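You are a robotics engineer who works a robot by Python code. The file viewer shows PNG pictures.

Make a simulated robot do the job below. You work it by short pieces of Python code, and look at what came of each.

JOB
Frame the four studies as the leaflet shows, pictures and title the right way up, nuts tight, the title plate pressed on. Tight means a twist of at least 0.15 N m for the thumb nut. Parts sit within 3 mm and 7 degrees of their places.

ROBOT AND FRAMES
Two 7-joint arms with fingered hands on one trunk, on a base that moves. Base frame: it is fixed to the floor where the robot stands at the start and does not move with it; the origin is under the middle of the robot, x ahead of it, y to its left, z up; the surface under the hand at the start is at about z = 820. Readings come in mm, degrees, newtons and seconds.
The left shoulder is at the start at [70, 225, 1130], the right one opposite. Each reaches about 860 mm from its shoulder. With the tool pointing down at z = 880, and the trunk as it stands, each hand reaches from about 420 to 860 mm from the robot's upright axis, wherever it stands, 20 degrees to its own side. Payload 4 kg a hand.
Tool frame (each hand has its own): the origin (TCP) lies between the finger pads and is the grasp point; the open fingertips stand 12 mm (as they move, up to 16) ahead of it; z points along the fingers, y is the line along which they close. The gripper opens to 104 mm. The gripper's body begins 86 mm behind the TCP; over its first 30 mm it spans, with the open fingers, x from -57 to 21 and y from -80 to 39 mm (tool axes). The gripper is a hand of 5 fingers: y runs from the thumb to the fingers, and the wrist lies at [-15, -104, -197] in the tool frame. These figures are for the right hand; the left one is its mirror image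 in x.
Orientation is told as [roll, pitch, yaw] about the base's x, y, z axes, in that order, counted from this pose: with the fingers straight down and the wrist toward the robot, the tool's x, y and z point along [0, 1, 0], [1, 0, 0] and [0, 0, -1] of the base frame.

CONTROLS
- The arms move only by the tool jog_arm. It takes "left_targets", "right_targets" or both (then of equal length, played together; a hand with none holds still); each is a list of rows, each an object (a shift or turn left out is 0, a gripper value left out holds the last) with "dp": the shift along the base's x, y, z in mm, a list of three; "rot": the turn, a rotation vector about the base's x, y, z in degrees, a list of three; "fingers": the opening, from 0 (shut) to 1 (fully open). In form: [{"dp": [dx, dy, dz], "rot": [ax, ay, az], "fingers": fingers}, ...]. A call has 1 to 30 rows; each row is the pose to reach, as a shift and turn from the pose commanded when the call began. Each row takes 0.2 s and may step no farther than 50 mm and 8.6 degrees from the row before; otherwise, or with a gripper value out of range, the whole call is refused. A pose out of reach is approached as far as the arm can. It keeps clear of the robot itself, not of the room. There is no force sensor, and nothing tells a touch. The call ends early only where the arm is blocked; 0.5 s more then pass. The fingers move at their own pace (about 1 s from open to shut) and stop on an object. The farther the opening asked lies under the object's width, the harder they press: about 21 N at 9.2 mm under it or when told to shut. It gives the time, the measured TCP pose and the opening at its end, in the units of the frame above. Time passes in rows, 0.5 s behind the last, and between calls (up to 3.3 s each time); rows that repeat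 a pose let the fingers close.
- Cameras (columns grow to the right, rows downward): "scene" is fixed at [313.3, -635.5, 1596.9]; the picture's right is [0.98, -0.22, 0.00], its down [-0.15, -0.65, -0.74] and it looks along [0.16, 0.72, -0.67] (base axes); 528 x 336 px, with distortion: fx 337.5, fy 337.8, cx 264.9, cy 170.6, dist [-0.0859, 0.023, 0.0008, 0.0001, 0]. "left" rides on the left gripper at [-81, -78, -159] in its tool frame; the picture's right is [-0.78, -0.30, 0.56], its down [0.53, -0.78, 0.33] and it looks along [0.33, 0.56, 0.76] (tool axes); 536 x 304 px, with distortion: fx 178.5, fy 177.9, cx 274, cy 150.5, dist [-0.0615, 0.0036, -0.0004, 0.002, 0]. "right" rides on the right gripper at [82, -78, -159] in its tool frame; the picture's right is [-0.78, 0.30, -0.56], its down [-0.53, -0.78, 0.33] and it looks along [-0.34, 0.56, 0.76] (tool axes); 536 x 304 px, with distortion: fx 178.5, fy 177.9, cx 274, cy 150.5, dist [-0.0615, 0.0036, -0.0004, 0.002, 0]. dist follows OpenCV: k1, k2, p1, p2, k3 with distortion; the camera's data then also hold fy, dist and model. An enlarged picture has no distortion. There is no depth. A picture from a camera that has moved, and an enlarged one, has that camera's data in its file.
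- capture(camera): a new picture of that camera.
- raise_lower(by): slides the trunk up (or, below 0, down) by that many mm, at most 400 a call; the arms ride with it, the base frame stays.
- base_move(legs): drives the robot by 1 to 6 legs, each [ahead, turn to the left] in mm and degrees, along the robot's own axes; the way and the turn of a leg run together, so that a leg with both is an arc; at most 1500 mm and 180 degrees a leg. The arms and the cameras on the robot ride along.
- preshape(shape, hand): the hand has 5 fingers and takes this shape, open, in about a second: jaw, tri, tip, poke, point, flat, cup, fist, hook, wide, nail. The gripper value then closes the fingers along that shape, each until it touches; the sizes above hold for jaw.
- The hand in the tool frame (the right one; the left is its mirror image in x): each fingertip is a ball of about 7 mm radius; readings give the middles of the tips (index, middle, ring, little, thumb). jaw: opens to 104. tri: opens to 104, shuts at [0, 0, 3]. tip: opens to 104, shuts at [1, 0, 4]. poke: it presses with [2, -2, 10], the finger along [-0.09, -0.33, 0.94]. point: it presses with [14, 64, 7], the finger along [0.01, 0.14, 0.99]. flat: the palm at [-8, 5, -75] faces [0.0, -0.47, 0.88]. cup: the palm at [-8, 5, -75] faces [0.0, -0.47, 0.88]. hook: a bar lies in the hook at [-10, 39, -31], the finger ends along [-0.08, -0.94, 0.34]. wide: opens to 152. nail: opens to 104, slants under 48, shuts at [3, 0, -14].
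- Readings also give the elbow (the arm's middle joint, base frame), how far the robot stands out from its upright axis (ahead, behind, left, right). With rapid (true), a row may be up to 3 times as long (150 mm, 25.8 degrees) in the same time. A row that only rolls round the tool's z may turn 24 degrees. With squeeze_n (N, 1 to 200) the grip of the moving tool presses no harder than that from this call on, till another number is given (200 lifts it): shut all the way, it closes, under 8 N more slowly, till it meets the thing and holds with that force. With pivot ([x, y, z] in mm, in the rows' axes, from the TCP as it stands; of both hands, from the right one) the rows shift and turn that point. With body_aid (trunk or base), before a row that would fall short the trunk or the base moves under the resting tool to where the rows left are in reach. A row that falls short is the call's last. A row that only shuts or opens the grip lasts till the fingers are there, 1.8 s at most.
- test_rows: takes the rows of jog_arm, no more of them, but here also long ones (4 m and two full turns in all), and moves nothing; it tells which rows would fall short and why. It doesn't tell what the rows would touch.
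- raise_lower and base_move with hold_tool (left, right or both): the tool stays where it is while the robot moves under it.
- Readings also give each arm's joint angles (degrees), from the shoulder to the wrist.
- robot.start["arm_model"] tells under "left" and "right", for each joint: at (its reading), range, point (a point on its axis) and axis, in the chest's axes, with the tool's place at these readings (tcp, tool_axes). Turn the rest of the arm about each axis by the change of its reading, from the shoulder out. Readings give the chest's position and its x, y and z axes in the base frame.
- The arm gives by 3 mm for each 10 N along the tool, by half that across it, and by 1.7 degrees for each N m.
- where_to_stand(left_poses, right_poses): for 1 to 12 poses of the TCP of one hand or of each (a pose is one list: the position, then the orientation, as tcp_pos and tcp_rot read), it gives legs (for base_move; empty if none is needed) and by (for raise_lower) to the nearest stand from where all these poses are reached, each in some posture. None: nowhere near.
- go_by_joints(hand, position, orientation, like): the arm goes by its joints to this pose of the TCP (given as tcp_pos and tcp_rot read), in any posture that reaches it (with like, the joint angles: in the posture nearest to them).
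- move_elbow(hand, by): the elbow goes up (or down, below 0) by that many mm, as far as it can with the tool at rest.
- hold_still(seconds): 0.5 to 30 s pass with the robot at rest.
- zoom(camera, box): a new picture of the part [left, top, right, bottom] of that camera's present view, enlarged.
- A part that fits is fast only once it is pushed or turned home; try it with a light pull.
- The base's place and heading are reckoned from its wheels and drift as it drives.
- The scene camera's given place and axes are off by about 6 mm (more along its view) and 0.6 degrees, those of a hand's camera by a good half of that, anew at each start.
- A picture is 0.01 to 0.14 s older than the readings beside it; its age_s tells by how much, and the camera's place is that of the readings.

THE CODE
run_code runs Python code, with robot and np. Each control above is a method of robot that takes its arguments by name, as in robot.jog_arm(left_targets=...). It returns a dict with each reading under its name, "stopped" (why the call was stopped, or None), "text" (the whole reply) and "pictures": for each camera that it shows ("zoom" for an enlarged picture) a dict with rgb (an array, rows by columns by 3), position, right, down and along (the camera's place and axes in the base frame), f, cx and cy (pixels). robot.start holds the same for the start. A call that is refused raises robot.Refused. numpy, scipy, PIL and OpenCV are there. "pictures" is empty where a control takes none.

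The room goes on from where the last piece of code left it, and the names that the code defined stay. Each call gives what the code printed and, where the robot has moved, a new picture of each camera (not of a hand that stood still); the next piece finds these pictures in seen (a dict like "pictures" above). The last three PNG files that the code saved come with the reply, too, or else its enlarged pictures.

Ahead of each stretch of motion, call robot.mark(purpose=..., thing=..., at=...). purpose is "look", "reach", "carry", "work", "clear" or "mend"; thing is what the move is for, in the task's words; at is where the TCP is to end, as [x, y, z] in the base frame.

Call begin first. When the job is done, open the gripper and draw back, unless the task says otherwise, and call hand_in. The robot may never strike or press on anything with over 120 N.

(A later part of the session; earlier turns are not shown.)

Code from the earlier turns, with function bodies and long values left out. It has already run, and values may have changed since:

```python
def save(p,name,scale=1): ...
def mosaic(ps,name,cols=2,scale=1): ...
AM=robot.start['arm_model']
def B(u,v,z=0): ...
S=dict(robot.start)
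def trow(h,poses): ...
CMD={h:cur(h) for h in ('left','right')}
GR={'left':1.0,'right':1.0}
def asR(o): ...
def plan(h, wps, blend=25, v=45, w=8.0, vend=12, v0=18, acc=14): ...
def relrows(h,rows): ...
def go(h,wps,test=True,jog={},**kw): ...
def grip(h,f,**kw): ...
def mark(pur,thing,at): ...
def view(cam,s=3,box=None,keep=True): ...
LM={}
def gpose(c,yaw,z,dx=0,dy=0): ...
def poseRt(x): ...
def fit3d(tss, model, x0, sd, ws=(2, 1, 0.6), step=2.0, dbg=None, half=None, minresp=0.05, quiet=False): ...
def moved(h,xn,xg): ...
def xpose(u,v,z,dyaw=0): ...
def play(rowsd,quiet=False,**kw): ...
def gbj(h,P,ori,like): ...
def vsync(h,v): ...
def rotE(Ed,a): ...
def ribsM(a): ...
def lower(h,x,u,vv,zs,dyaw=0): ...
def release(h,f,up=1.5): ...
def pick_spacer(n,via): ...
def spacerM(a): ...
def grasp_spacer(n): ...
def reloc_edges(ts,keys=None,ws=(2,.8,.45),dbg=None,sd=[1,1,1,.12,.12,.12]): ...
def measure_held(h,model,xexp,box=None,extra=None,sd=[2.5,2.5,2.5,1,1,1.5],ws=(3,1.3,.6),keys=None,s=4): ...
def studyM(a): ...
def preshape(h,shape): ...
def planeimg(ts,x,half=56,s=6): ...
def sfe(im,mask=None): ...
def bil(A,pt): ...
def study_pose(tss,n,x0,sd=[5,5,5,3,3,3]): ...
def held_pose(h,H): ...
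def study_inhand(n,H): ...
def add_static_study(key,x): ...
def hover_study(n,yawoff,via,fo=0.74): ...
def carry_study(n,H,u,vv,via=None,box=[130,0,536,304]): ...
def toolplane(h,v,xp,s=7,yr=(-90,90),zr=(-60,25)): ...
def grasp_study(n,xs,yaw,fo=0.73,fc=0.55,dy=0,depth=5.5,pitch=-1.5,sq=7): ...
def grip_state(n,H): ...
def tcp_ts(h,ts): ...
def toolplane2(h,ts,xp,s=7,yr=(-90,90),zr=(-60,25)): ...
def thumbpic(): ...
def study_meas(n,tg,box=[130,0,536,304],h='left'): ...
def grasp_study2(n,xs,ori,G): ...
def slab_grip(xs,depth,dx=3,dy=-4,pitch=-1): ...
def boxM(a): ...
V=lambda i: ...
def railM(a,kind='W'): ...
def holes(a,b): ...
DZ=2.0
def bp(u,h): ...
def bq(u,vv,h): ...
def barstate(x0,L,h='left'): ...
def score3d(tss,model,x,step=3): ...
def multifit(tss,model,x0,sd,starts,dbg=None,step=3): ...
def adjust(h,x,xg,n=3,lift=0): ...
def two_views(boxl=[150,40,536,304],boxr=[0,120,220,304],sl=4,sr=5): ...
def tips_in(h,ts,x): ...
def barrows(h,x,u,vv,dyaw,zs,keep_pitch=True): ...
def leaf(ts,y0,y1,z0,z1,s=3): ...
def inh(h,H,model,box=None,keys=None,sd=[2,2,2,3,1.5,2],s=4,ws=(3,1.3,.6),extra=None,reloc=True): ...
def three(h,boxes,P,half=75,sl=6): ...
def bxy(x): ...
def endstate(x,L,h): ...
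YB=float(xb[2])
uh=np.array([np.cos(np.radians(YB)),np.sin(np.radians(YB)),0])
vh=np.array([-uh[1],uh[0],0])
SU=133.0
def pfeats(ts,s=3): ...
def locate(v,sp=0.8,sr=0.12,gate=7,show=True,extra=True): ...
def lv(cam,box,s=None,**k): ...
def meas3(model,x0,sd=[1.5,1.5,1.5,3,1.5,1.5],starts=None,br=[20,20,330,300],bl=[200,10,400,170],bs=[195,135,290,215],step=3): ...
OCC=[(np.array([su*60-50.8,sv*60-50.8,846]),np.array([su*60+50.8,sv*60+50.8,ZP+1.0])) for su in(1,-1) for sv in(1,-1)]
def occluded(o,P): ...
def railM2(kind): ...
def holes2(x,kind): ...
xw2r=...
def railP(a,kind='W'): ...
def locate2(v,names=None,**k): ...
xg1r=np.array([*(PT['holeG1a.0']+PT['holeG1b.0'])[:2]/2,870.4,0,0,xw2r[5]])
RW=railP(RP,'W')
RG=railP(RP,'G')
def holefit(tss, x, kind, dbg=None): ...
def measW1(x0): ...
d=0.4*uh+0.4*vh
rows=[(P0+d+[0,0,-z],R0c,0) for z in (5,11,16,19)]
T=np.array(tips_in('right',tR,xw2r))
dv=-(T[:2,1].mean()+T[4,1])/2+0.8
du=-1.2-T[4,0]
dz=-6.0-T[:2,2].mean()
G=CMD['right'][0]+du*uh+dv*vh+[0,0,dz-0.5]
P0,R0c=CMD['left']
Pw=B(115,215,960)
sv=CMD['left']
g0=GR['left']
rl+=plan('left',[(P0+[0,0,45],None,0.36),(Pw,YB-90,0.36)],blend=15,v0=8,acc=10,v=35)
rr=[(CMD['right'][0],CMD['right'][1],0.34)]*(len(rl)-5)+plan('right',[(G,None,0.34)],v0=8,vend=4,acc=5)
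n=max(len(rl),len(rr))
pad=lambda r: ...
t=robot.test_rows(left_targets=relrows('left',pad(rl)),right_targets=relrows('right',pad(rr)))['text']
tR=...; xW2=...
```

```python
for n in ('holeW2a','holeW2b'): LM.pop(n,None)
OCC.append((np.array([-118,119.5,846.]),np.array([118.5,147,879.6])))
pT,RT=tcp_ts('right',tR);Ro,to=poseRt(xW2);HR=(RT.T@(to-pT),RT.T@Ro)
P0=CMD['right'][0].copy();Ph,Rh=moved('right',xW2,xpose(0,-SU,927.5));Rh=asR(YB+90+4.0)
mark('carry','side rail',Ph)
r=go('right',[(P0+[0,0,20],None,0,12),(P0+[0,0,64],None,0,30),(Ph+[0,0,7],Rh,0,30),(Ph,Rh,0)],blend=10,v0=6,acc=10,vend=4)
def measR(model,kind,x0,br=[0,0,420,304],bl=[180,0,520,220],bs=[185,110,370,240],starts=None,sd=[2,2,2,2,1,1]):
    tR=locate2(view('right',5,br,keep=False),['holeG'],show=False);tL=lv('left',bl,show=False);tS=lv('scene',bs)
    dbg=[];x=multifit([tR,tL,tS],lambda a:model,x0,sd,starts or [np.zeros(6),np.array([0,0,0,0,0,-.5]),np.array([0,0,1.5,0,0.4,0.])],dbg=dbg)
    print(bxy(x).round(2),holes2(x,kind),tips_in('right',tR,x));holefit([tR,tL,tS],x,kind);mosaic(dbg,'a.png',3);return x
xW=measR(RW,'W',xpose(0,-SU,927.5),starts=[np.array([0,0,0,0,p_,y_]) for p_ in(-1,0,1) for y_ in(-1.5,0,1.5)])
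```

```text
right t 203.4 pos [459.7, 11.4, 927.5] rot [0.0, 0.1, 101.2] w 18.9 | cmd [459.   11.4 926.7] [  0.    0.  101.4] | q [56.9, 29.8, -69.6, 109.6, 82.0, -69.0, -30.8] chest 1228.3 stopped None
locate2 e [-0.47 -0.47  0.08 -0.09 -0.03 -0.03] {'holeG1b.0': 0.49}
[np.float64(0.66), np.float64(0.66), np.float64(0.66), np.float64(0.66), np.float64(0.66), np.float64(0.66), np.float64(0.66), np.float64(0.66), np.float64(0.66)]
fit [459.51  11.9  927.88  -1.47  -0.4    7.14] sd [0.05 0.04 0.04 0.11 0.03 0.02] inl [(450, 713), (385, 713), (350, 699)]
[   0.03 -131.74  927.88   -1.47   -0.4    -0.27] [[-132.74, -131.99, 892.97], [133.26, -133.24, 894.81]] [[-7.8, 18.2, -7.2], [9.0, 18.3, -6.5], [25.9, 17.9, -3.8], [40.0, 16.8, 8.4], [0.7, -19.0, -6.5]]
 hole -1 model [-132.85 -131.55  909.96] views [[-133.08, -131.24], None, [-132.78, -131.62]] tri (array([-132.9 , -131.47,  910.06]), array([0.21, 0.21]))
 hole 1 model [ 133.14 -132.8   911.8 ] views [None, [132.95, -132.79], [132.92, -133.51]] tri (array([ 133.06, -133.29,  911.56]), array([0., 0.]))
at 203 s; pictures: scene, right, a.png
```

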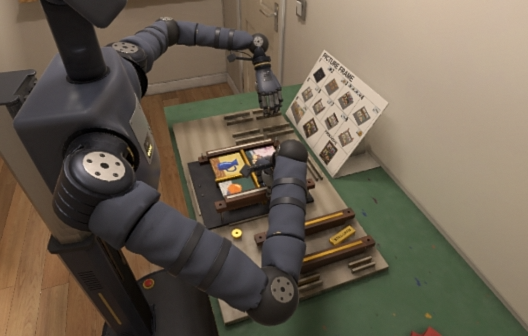

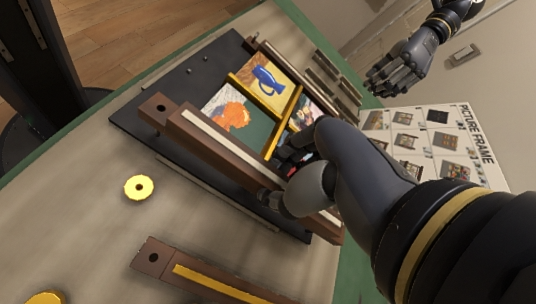

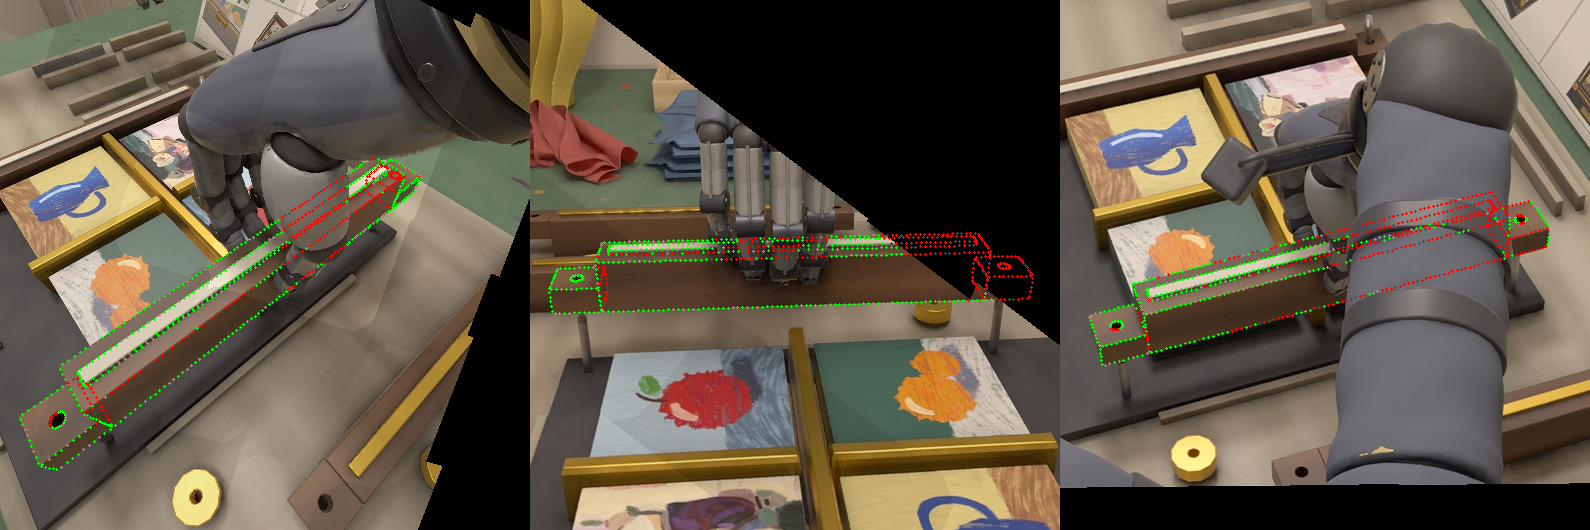

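```python
xW[5]-=0.08
rows=adjust('right',xW,xpose(0,-SU,923.3),n=3)
mark('carry','side rail',rows[-1][0])
r=play({'right':rows})
xW=measR(RW,'W',xpose(0,-SU,923.3))
```

```text
right t 204.5 pos [460.6, 10.3, 921.1] rot [0.4, -1.4, 101.6] w 18.8 | cmd [459.2  10.1 922.1] [  0.3  -1.5 101.8] | q [55.8, 30.4, -69.1, 108.8, 83.4, -67.9, -33.3] chest 1228.3 stopped None
locate2 e [-0.55 -0.5   1.27 -0.01 -0.01 -0.04] {'holeG1b.0': 0.56}
[np.float64(0.65), np.float64(0.65), np.float64(0.65)]
fit [460.42  10.45 923.14   0.1    0.15   8.44] sd [0.05 0.04 0.04 0.12 0.03 0.02] inl [(415, 713), (386, 713), (342, 730)]
[   0.75 -133.29  923.14    0.1     0.15    1.03] [[-132.31, -135.62, 889.48], [133.64, -130.85, 888.8]] [[-6.8, 17.0, -6.2], [9.2, 18.3, -6.3], [26.0, 17.6, -3.5], [40.1, 16.4, 8.7], [0.1, -19.8, -5.5]]
 hole -1 model [-132.27 -135.65  906.48] views [[-132.59, -135.19], None, [-132.23, -135.69]] tri (array([-132.37, -135.5 ,  906.6 ]), array([0.26, 0.26]))
 hole 1 model [ 133.69 -130.88  905.8 ] views [None, [133.3, -130.98], [133.43, -131.92]] tri (array([ 133.51, -131.66,  905.5 ]), array([0.07, 0.07]))
at 204 s; pictures: scene, right, a.png
```

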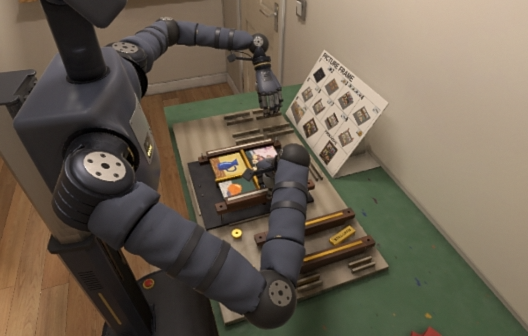

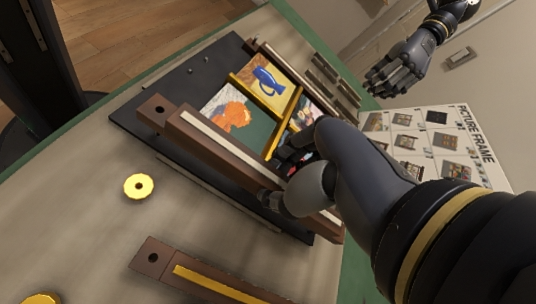

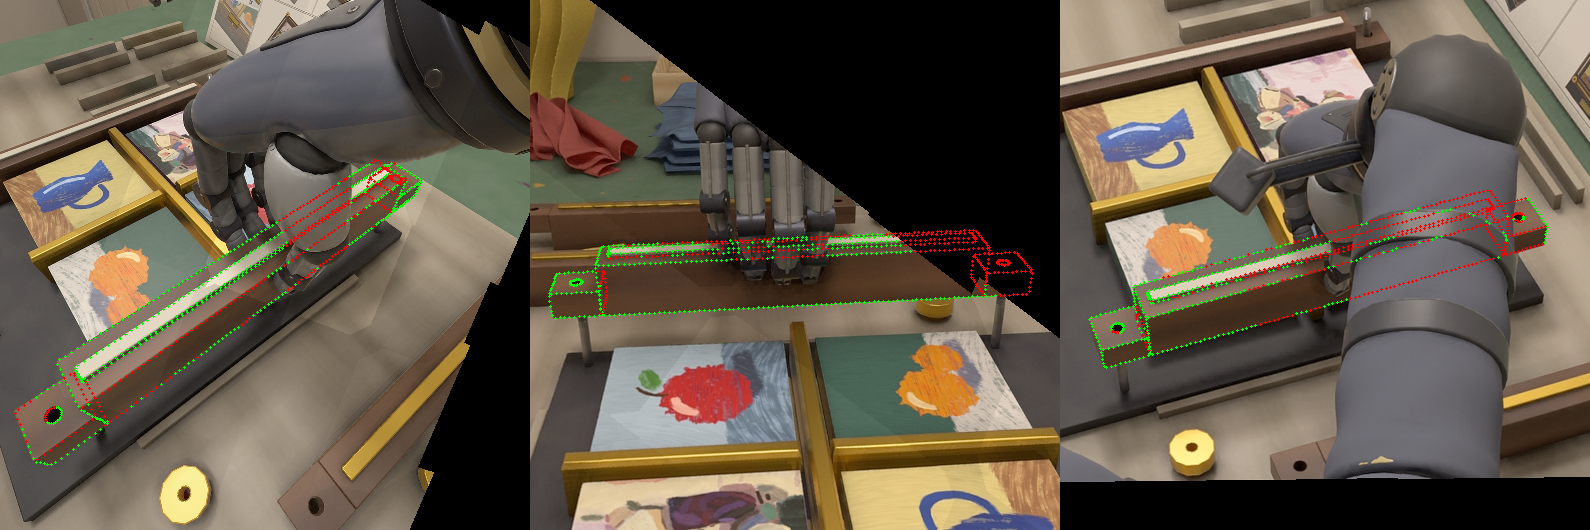

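```python
xm=xW.copy();xm[:2]=B(0.6,-133.55)[:2];xm[5]=YB+0.85
rows=adjust('right',xm,xpose(0,-SU,922.8),n=3)
r=play({'right':rows})
xW=measR(RW,'W',xpose(0,-SU,922.8))
```

```text
right t 205.1 pos [458.8, 10.9, 920.7] rot [0.3, -1.6, 101.0] w 18.8 | cmd [458.5  10.6 921.8] [  0.1  -1.4 100.9] | q [55.6, 30.4, -69.2, 109.1, 82.8, -67.7, -32.5] chest 1228.3 stopped None
locate2 e [ 0.27 -1.13  0.72  0.04  0.04 -0.05] {'holeG1b.0': 0.45}
[np.float64(0.65), np.float64(0.65), np.float64(0.65)]
fit [459.25  11.09 922.32   0.25   0.18   7.96] sd [0.05 0.04 0.04 0.12 0.03 0.02] inl [(421, 713), (391, 713), (376, 730)]
[  -0.33 -132.51  922.32    0.25    0.18    0.55] [[-133.43, -133.64, 888.73], [132.56, -131.1, 887.9]] [[-6.9, 17.1, -6.5], [9.0, 18.4, -6.6], [25.9, 17.8, -3.8], [40.0, 16.5, 8.4], [-0.1, -19.7, -5.7]]
 hole -1 model [-133.38 -133.71  905.73] views [[-133.7, -133.31], None, [-133.31, -133.76]] tri (array([-133.46, -133.65,  905.93]), array([0.25, 0.25]))
 hole 1 model [ 132.61 -131.17  904.9 ] views [None, [132.48, -131.45], [132.34, -131.94]] tri (array([ 132.5 , -131.76,  904.73]), array([0.05, 0.05]))
at 205 s; pictures: scene, a.png
```

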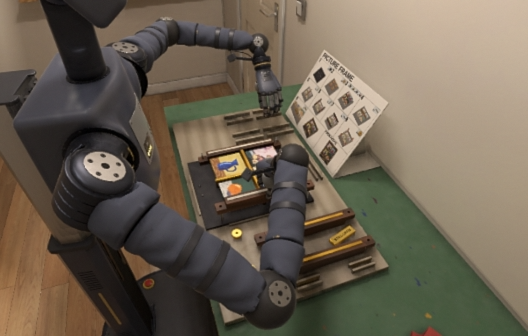

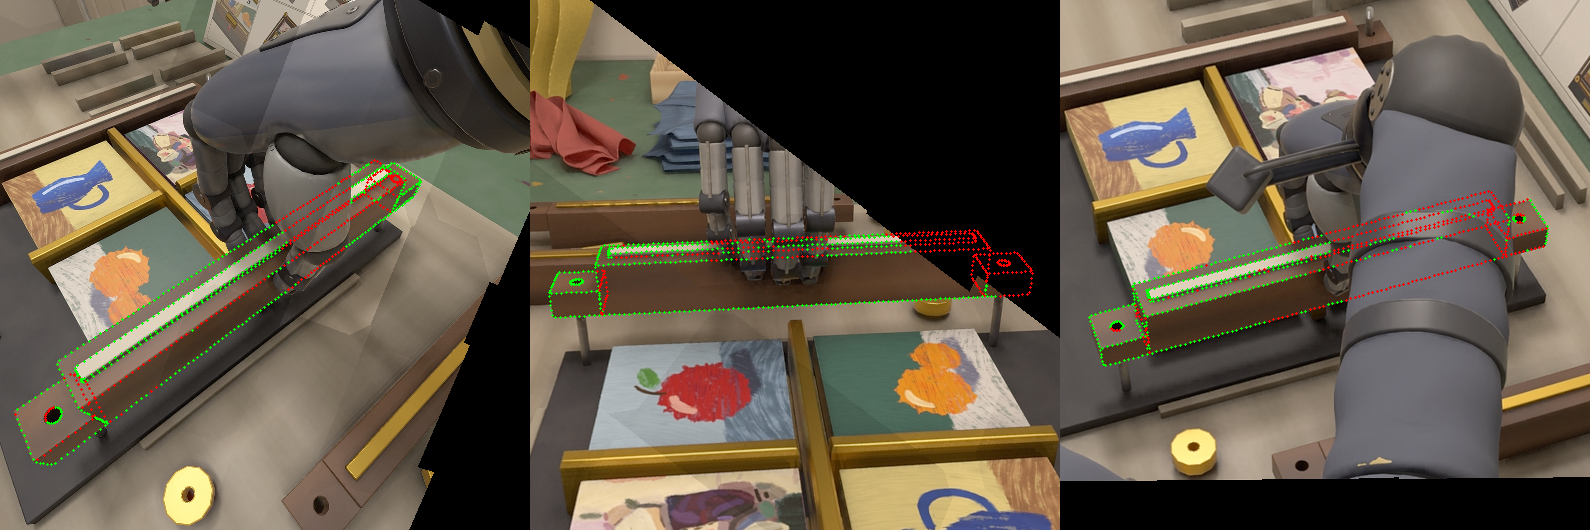

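```python
xm=xW.copy();xm[:2]=B(-0.4,-132.6)[:2];xm[5]=YB+0.45;xm[3]=0;xm[4]=0.1
rows=[(*moved('right',xm,xpose(0,-SU,z)),0) for z in (922.4,922.3,920.5,918,915,911.5)]
mark('carry','side rail',rows[-1][0]-[0,0,17])
r=play({'right':rows})
xW=measR(RW,'W',xpose(0,-SU,912),starts=[np.array([0,0,z_,0,p_,0]) for z_,p_ in((0,0),(2,0),(4,2),(4,-2))])
```

```text
right t 206.8 pos [459.3, 10.7, 910.2] rot [0.0, -1.1, 100.6] w 19.1 | cmd [458.9  10.3 910.9] [  0.   -1.4 100.5] | q [54.6, 30.6, -69.8, 108.9, 81.2, -66.6, -32.6] chest 1228.3 stopped None
locate2 e [ 0.71 -0.46  0.29 -0.1   0.02  0.04] {'holeG1b.0': 0.3}
[np.float64(0.67), np.float64(0.67), np.float64(0.55), np.float64(0.51)]
fit [460.07  10.68 911.97   0.48   0.22   7.67] sd [0.05 0.03 0.04 0.1  0.02 0.02] inl [(437, 713), (412, 710), (450, 730)]
[   0.43 -133.02  911.97    0.48    0.22    0.26] [[-132.7, -133.34, 878.48], [133.3, -132.14, 877.46]] [[-7.3, 17.2, -6.9], [8.7, 18.3, -6.8], [25.7, 17.7, -3.0], [39.5, 16.4, 8.5], [0.0, -19.3, -6.9]]
 hole -1 model [-132.63 -133.48  895.48] views [[-132.89, -133.15], None, [-132.53, -133.49]] tri (array([-132.67, -133.48,  895.73]), array([0.21, 0.21]))
 hole 1 model [ 133.36 -132.28  894.46] views [None, [133.18, -132.39], [133.19, -132.61]] tri (array([ 133.22, -132.55,  894.39]), array([0.01, 0.01]))
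at 207 s; pictures: scene, right, a.png
```

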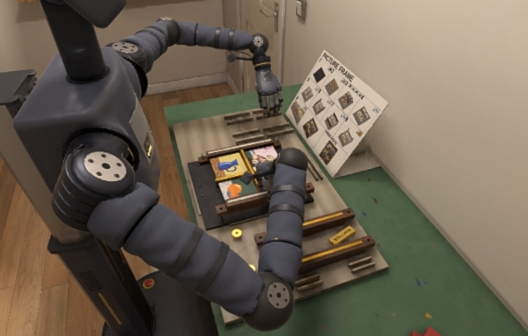

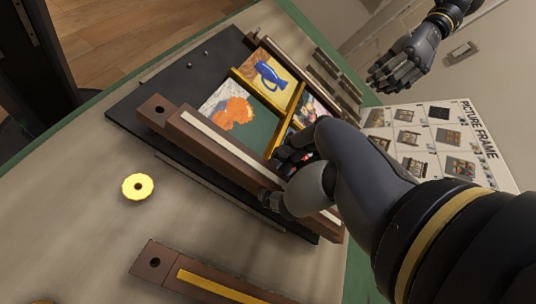

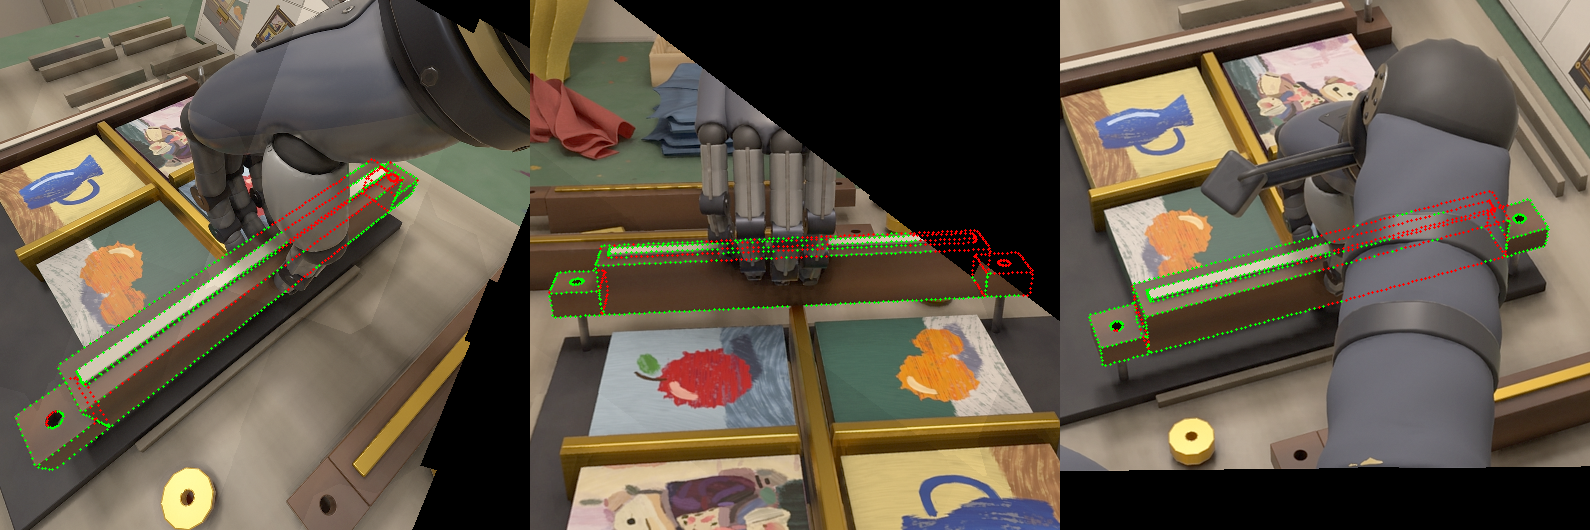

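```python
P0,R0c=CMD['right'];d=-0.2*uh
rows=[(P0+d+[0,0,-z],R0c,0) for z in (5,11,15,17.3)]
mark('carry','side rail',rows[-1][0])
r=play({'right':rows})
xW=measR(RW,'W',xpose(0,-SU,894.6))
print(AM['right']['lo'],AM['right']['hi'])
for nm,P,yaws in (('far',B(133,0,900),(11.4,191.4)),('near',B(-133,0,900),(11.4,191.4))):
    for y_ in yaws:
        print(nm,y_,trow('right',[(np.array(B(100,-244,940)),[0,0,97.4]),(np.array(P)+[0,0,40],[0,0,y_]),(P,[0,0,y_]),(np.array(P)-[0,0,10],[0,0,y_])])['text'][:330].split('right fingertips')[0])
```

```text
right t 207.8 pos [459.0, 9.7, 893.7] rot [0.0, -1.1, 100.6] w 19.0 | cmd [458.7  10.3 893.6] [  0.   -1.4 100.5] | q [52.9, 30.6, -70.6, 107.7, 80.1, -65.2, -34.1] chest 1228.3 stopped None
locate2 e [ 0.76 -1.76  1.41  0.03  0.01 -0.11] {'holeG1b.0': 0.17}
[np.float64(0.68), np.float64(0.68), np.float64(0.66)]
fit [460.11  10.94 894.49   0.2    1.78   7.61] sd [0.05 0.03 0.04 0.1  0.02 0.02] inl [(409, 713), (410, 638), (438, 730)]
[   0.5  -132.77  894.49    0.2     1.78    0.2 ] [[-133.49, -133.12, 864.63], [132.38, -132.19, 856.38]] [[-8.1, 17.0, -6.8], [7.9, 18.2, -6.3], [24.8, 17.6, -2.0], [38.2, 16.2, 9.8], [-0.7, -19.4, -6.8]]
 hole -1 model [-132.96 -133.18  881.62] views [None, None, [-132.77, -133.13]] tri None
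 hole 1 model [ 132.91 -132.25  873.37] views [None, [133.12, -132.95], [133.0, -132.21]] tri (array([ 132.94, -132.42,  873.64]), array([0.07, 0.07]))
[ -66.  -23. -147.    2. -164. -115. -172.] [170. 147. 147. 144. 164. 115. 172.]
far 11.4 every row is in reach

far 191.4 right hand would fall short: row 2, 3, 4 (row 2: the arm would meet the robot's body; short by 64.0 mm and 24.0 degrees; no clear posture reaches the last pose from here; it does with the base 200.0 mm ahead and 0.0 to the left; with body_aid the robot looks for a place from which the rows are in reach)

near 11.4 right hand would fall short: row 2, 3, 4 (row 2: the arm would meet the robot's body; short by 33.0 mm and 8.0 degrees; the last pose is in reach with the trunk moved by 100.0 mm; with body_aid the robot looks for a place from which the rows are in reach)

near 191.4 every row is in reach
at 208 s; pictures: scene, right, a.png
```

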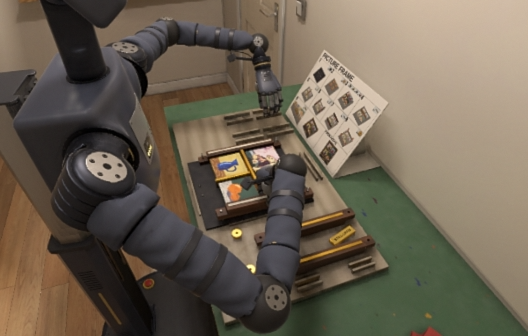

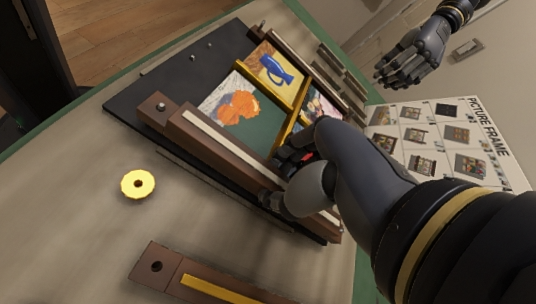

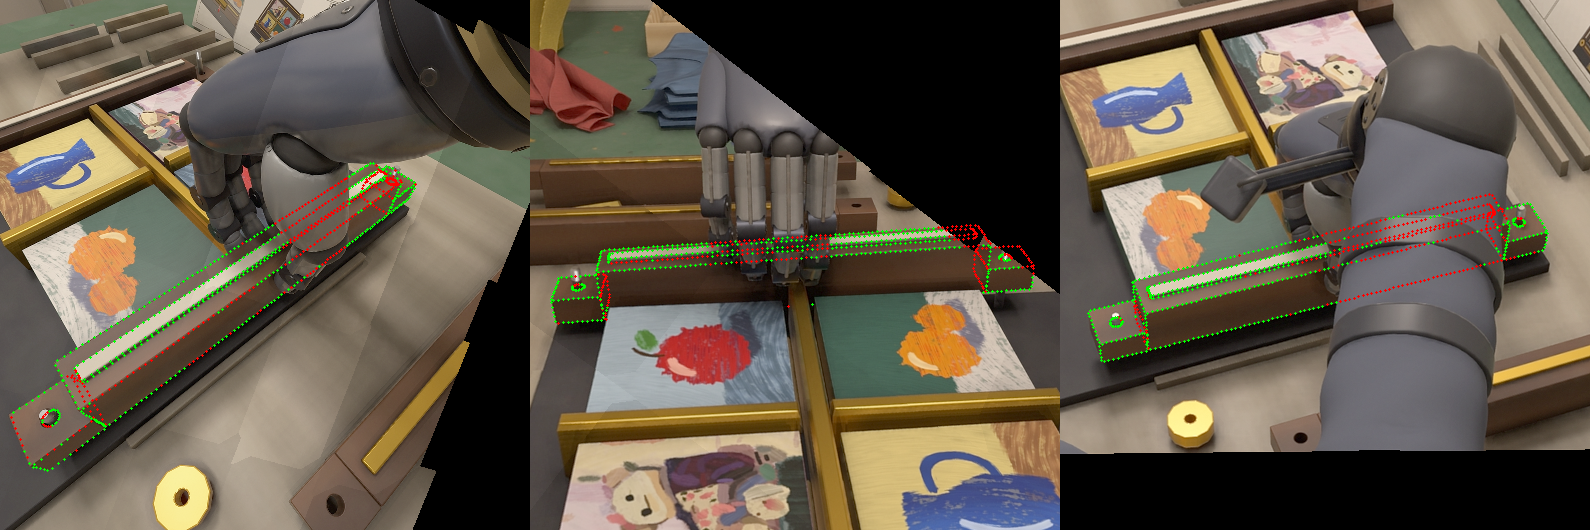

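```python
P0,R0c=CMD['right']
GW=gpose(xg1r,YB+90,870.4-5.8+DZ+3.7,-1.2)
rr=[(P0+[0,0,0.5],R0c,0.24),(P0+[0,0,1],R0c,0.29),(P0+[0,0,1],R0c,0.34),(P0+[0,0,3],R0c,0.37)]
sv=CMD['right'];CMD['right']=(rr[-1][0],R0c);g0=GR['right'];GR['right']=0.37
rr+=plan('right',[(P0+[0,0,22],None,0.37),(GW+[0,0,44],YB+90,0.37),(GW+[0,0,26],YB+90,0.37)],blend=10,v0=8,acc=10,v=35,vend=8);CMD['right']=sv;GR['right']=g0
mark('reach','gold-striped rail',GW+[0,0,26])
r=play({'right':rr})
tR=locate2(view('right',5,[0,0,420,304],keep=False),['stud','holeG1'],show=False);tL=lv('left',[180,0,520,220]);tS=lv('scene',[185,110,370,290])
dbg=[];xW2=fit3d([tR,tL,tS],lambda a:RW,xpose(0,-SU,879.8),[1,1,2,1,1,.5],ws=(3,1.5,.6),step=3,dbg=dbg);print('W2',bxy(xW2).round(2))
xG=fit3d([tR,tL,tS],lambda a:RG,xg1r,[2,2,.3,.5,.2,1],ws=(3,1.5,.6),step=3,dbg=dbg);print('G1',bxy(xG).round(2),tips_in('right',tR,xG))
mosaic(dbg,'a.png',3)
```

```text
right t 211.4 pos [550.3, -92.0, 895.9] rot [0.1, 0.0, 97.5] w 39.2 | cmd [549.5 -89.9 896.3] [ 0.   0.  97.4] | q [55.1, 37.5, -63.7, 93.0, 92.0, -70.7, -53.2] chest 1228.3 stopped None
locate2 e [ 0.44  0.29 -0.52  0.12  0.08  0.02] {'studBR.0': 0.39, 'holeG1a.0': 0.55, 'holeG1b.0': 0.4}
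locate left 3552 inl 2942 med 0.14 e [-0.74 -0.54  0.97  0.   -0.04  0.14]
fit [459.11  11.46 879.31  -0.19  -0.01   7.56] sd [0.06 0.04 0.03 0.12 0.02 0.02] inl [(556, 713), (520, 595), (535, 710)]
W2 [  -0.42 -132.12  879.31   -0.19   -0.01    0.15]
fit [550.82 -89.37 870.28  -0.21  -0.08   7.38] sd [0.04 0.03 0.04 0.12 0.03 0.02] inl [(432, 719), (615, 719), (368, 750)]
G1 [  77.52 -243.94  870.28   -0.21   -0.08   -0.03] [[-7.6, 23.5, 20.4], [10.4, 23.6, 19.9], [27.4, 24.3, 24.0], [42.3, 26.6, 35.6], [-0.5, -29.6, 20.2]]
at 211 s; pictures: scene, right, a.png
```

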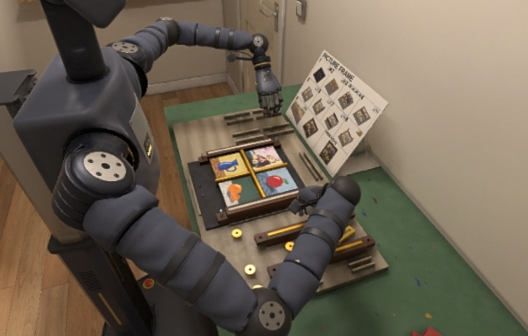

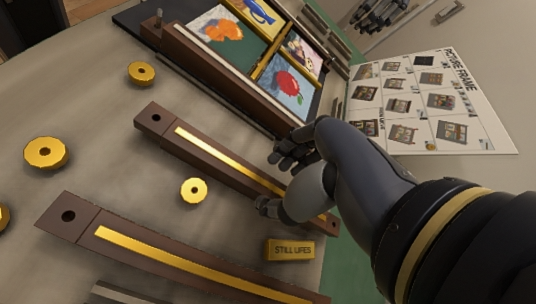

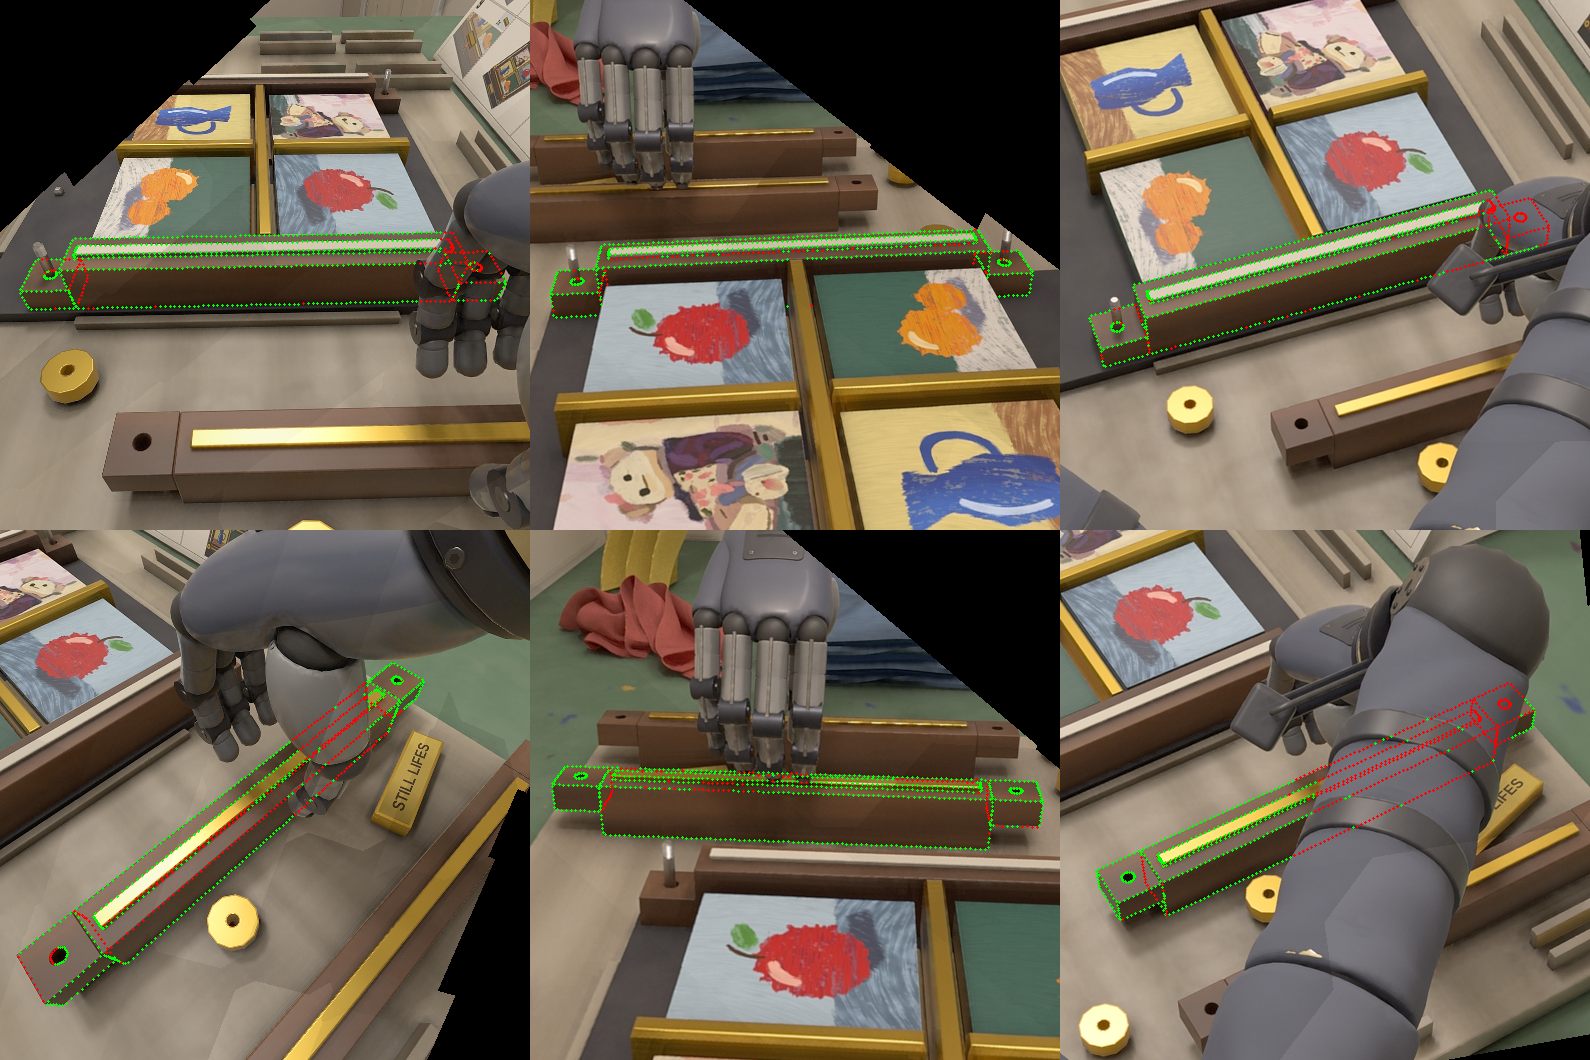

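```python
OCC.append((np.array([-118.4,-146,846.]),np.array([117.6,-118.3,879.3])))
G=CMD['right'][0]+2.0*vh-0.5*uh+[0,0,-26.2]
mark('reach','gold-striped rail',G)
r=go('right',[(G,None,0.37)],v0=10,vend=5)
r=grip('right',0,squeeze_n=200);print(S['right_fingertips'])
tR=locate2(view('right',5,[0,0,420,304],keep=False),['stud','holeG2'],show=False);tL=lv('left',[180,0,520,220])
dbg=[];xG=fit3d([tR,tL],lambda a:RG,xG,[2,2,.3,1,.3,1.5],ws=(3,1.5,.6),step=3,dbg=dbg);print('G1',bxy(xG).round(2),tips_in('right',tR,xG))
mosaic(dbg,'a.png',3)
```

```text
right t 212.2 pos [548.7, -87.6, 870.3] rot [0.1, 0.0, 97.5] w 39.2 | cmd [548.8 -87.9 870.1] [ 0.   0.  97.4] | q [53.7, 36.8, -65.9, 91.2, 91.3, -67.8, -55.1] chest 1227.9 stopped None
right t 213.5 pos [548.8, -87.5, 870.8] rot [0.0, 0.1, 97.5] w 25.4 | cmd [548.8 -87.9 870.1] [ 0.   0.  97.4] | q [53.7, 36.8, -65.8, 91.3, 91.3, -67.8, -55.0] chest 1227.9 stopped None
[[6.3, 17.6, 4.6], [-11.1, 18.1, 4.0], [-27.7, 18.3, 0.2], [-43.0, 13.0, -11.4], [-0.3, -23.1, 3.3]]
locate2 e [-0.13 -1.25  0.4   0.14  0.11 -0.02] {'holeG2b.0': 1.12}
locate left 3600 inl 2949 med 0.14 e [-0.71 -0.51  0.94  0.   -0.04  0.14]
fit [550.84 -90.25 870.17  -0.7   -0.02   7.03] sd [0.06 0.04 0.04 0.13 0.03 0.02] inl [(401, 719), (513, 709)]
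G1 [  77.43 -244.82  870.17   -0.7    -0.02   -0.38] [[-8.6, 19.7, -6.3], [8.8, 20.4, -5.7], [25.4, 20.6, -1.9], [40.7, 15.3, 9.6], [-1.7, -20.9, -5.5]]
at 213 s; pictures: scene, right, a.png
```

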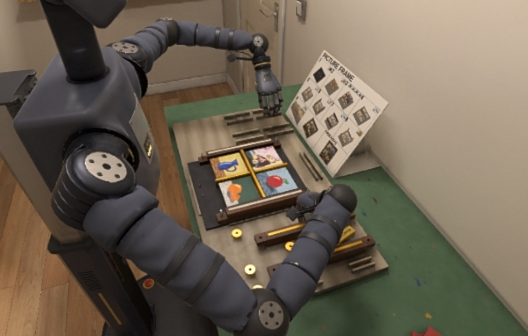

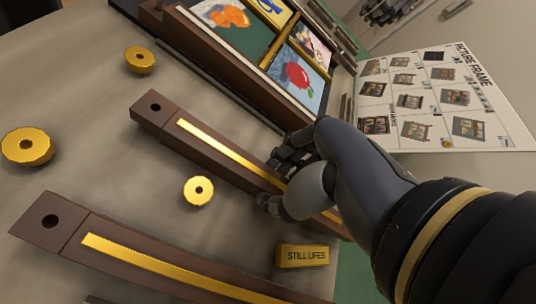

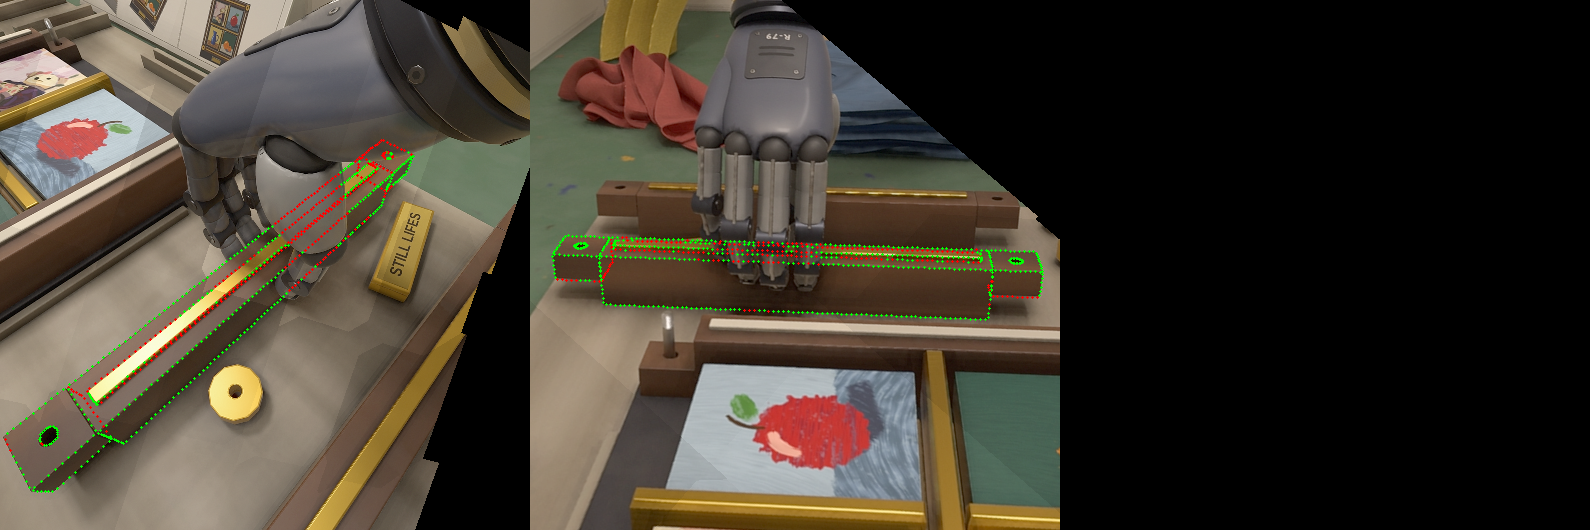

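```python
for n in ('holeG1a','holeG1b'): LM.pop(n,None)
P0=CMD['right'][0].copy();xg=xpose(134.5,0.4,925,-90)
Ph,Rh=moved('right',xG,xg);Rh=asR(YB+3.5)
mark('carry','gold-striped rail',Ph)
r=go('right',[(P0+[0,0,20],None,0,12),(P0+[0,0,70],None,0,30),(Ph+[0,0,14],Rh,0,35),(Ph,Rh,0)],blend=10,v0=6,acc=10,vend=5,w=7)
for c in ('right','left','scene'): save(robot.capture(camera=c)['pictures'][c],c+'.png',2)
```

```text
right t 218.5 pos [577.5, 163.6, 925.2] rot [-0.2, -0.2, 11.1] w 20.6 | cmd [578.1 162.4 925. ] [ 0.   0.  10.9] | q [64.0, -5.2, -79.9, 82.7, 27.1, -86.2, 71.0] chest 1226.5 stopped None
at 219 s; pictures: scene, right, right.png, left.png, scene.png
```

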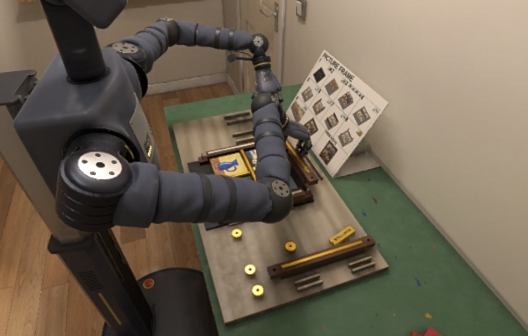

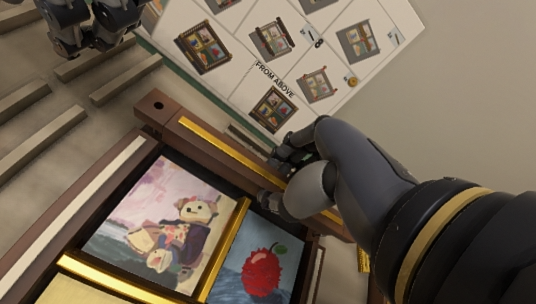

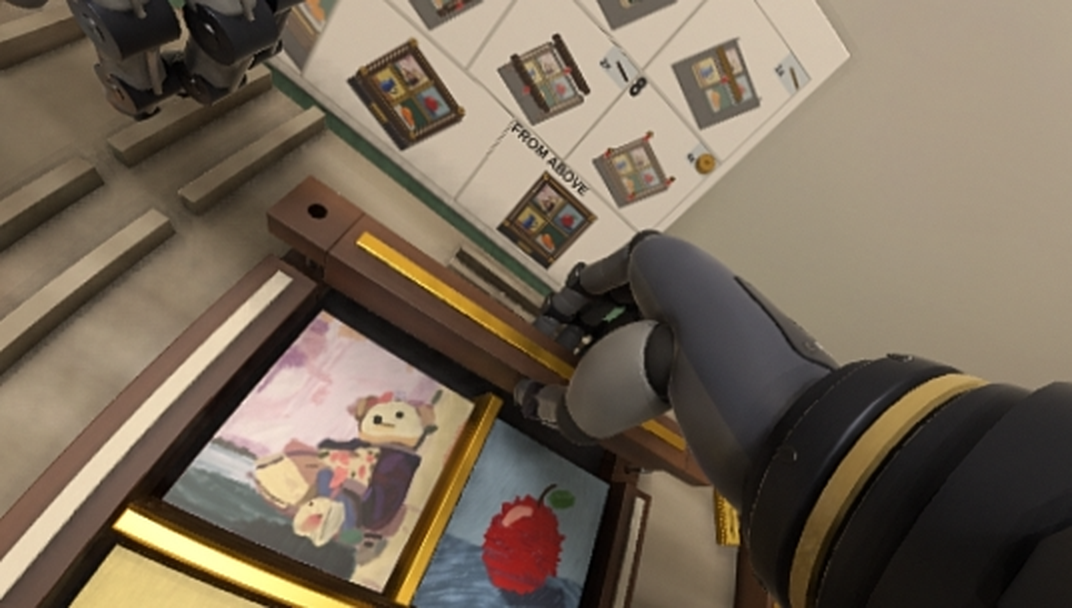

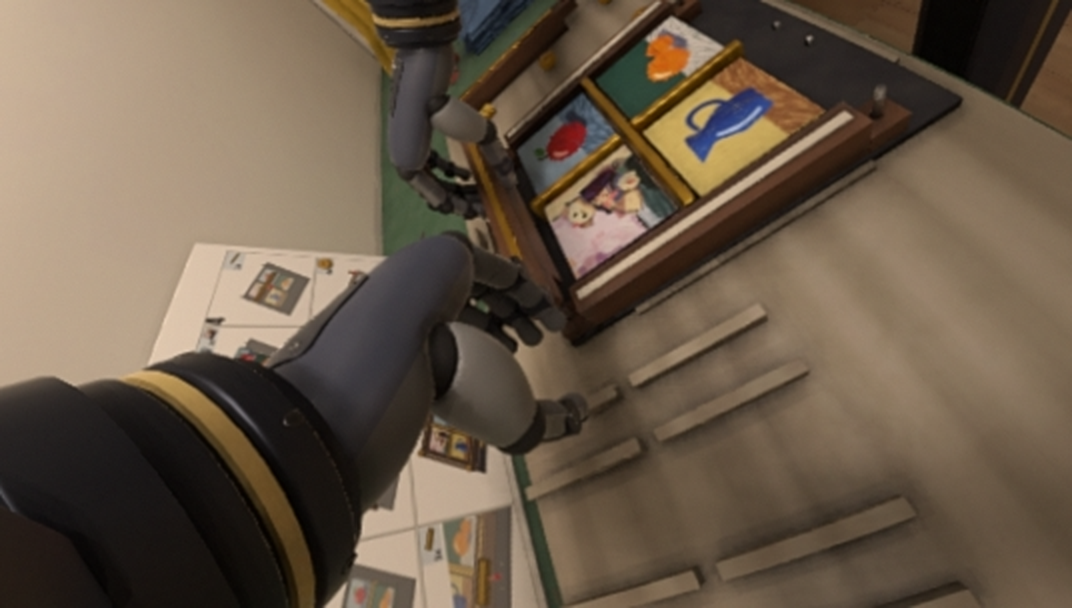

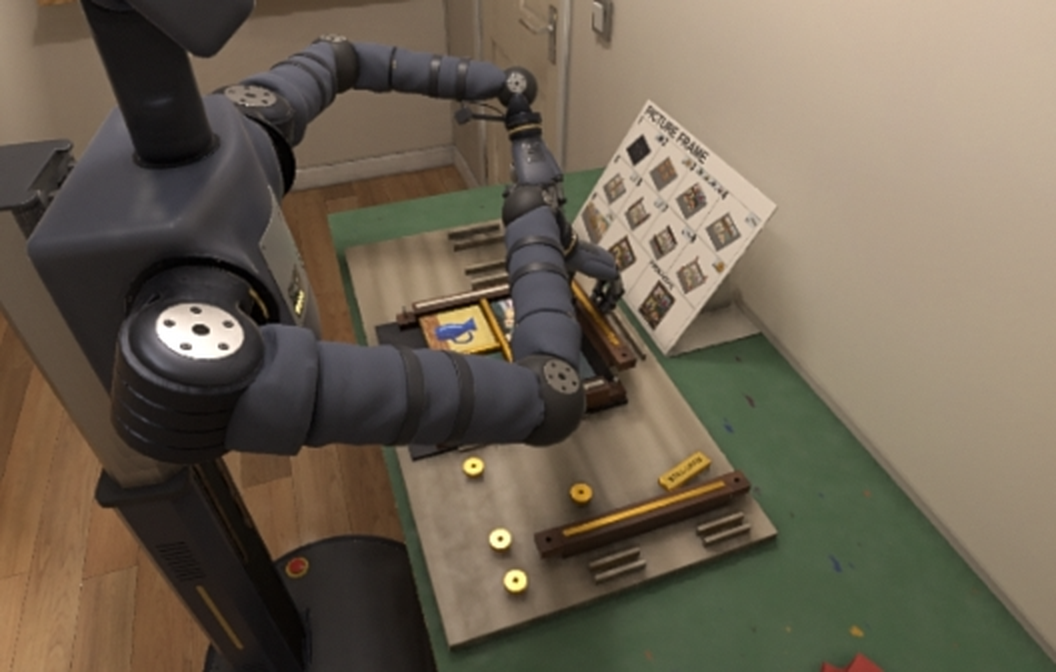

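```python
def measG(x0,starts=None,br=[30,60,380,304],bl=[190,0,450,190],bs=[270,120,340,210],sd=[2,2,2,2,1,1.5]):
    tR=lv('right',br);tL=lv('left',bl,show=False);tS=lv('scene',bs)
    dbg=[];x=multifit([tR,tL,tS],lambda a:RG,x0,sd,starts or [np.zeros(6),np.array([0,0,0,0,0,-.5]),np.array([0,0,1.5,0,0.4,0.])],dbg=dbg)
    print(bxy(x).round(2),holes2(x,'G'),tips_in('right',tR,x));holefit([tR,tL,tS],x,'G');mosaic(dbg,'a.png',3);return x
xG=measG(xg,starts=[np.array([0,0,0,0,p_,y_]) for p_ in(-1,0,1) for y_ in(-1.5,0,1.5)])
```

```text
locate right 1273 inl 1133 med 0.13 e [ 0.07 -0.14 -0.72  0.11 -0.12 -0.03]
[np.float64(0.68), np.float64(0.68), np.float64(0.68), np.float64(0.68), np.float64(0.41), np.float64(0.39), np.float64(0.39), np.float64(0.38), np.float64(0.36)]
fit [577.88 160.87 924.07  -0.61  -1.32 -80.61] sd [0.04 0.05 0.08 0.08 0.04 0.02] inl [(496, 719), (371, 750), (449, 750)]
[136.63   0.71 924.07  -0.61  -1.32 -88.02] [[131.88, 133.2, 904.02], [141.05, -132.57, 910.13]] [[-8.9, 18.2, -6.4], [8.1, 17.7, -6.6], [24.6, 18.7, -2.9], [40.0, 15.4, 9.1], [-2.3, -19.4, -6.0]]
 hole -1 model [132.05 133.6  921.01] views [[132.02, 133.53], None, None] tri None
 hole 1 model [ 141.21 -132.17  927.13] views [None, None, [141.24, -132.07]] tri None
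at 219 s; pictures: a.png
```

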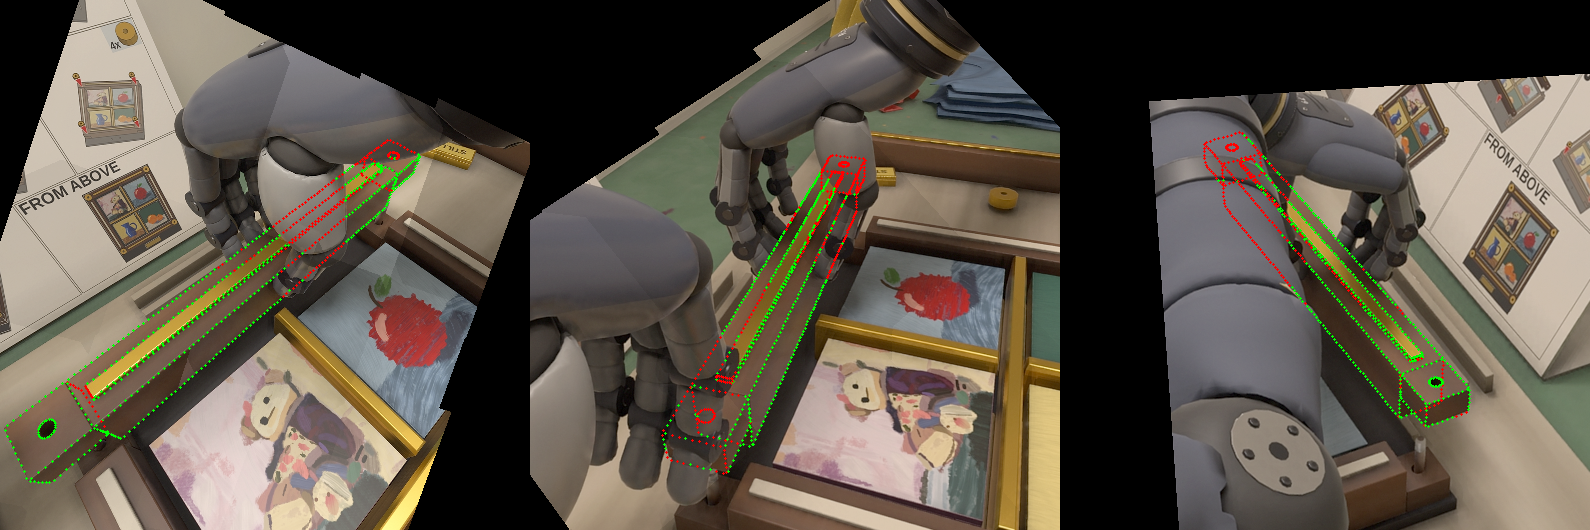

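```python
rows=adjust('right',xG,xpose(135,0.4,921,-90),n=2)
rows+=[(*moved('right',xG,xpose(u_,0.4,z,-90)),0) for u_,z in ((135,915),(134.7,910),(134,907.5))]
mark('carry','gold-striped rail',rows[-1][0])
r=play({'right':rows})
xG=measG(xpose(134,0.4,907.5,-90),starts=[np.array([0,0,0,0,p_,y_]) for p_ in(-.5,.5) for y_ in(-.7,0,.7)])
```

```text
right t 220.1 pos [576.2, 161.5, 907.7] rot [1.4, -0.9, 9.1] w 20.6 | cmd [575.6 161.7 908.4] [ 1.3 -0.6  8.9] | q [67.3, -3.9, -87.0, 83.2, 30.1, -82.5, 79.6] chest 1228.3 stopped None
locate right 1230 inl 1079 med 0.13 e [-0.26  0.26  0.02  0.06 -0.09  0.02]
[np.float64(0.66), np.float64(0.66), np.float64(0.66), np.float64(0.66), np.float64(0.66), np.float64(0.66)]
fit [574.51 159.85 907.75  -0.02   0.12 -82.78] sd [0.04 0.05 0.08 0.08 0.04 0.02] inl [(500, 716), (367, 745), (418, 744)]
[133.16   0.14 907.75  -0.02   0.12  89.81] [[133.59, 133.18, 891.03], [132.72, -132.82, 890.46]] [[-8.8, 18.1, -6.1], [8.2, 17.7, -6.4], [24.7, 18.6, -2.7], [40.2, 15.3, 9.2], [-2.2, -19.5, -5.8]]
 hole -1 model [133.6  133.14 908.03] views [[133.65, 133.14], None, None] tri None
 hole 1 model [ 132.72 -132.86  907.46] views [None, None, [132.73, -132.92]] tri None
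at 220 s; pictures: scene, right, a.png
```

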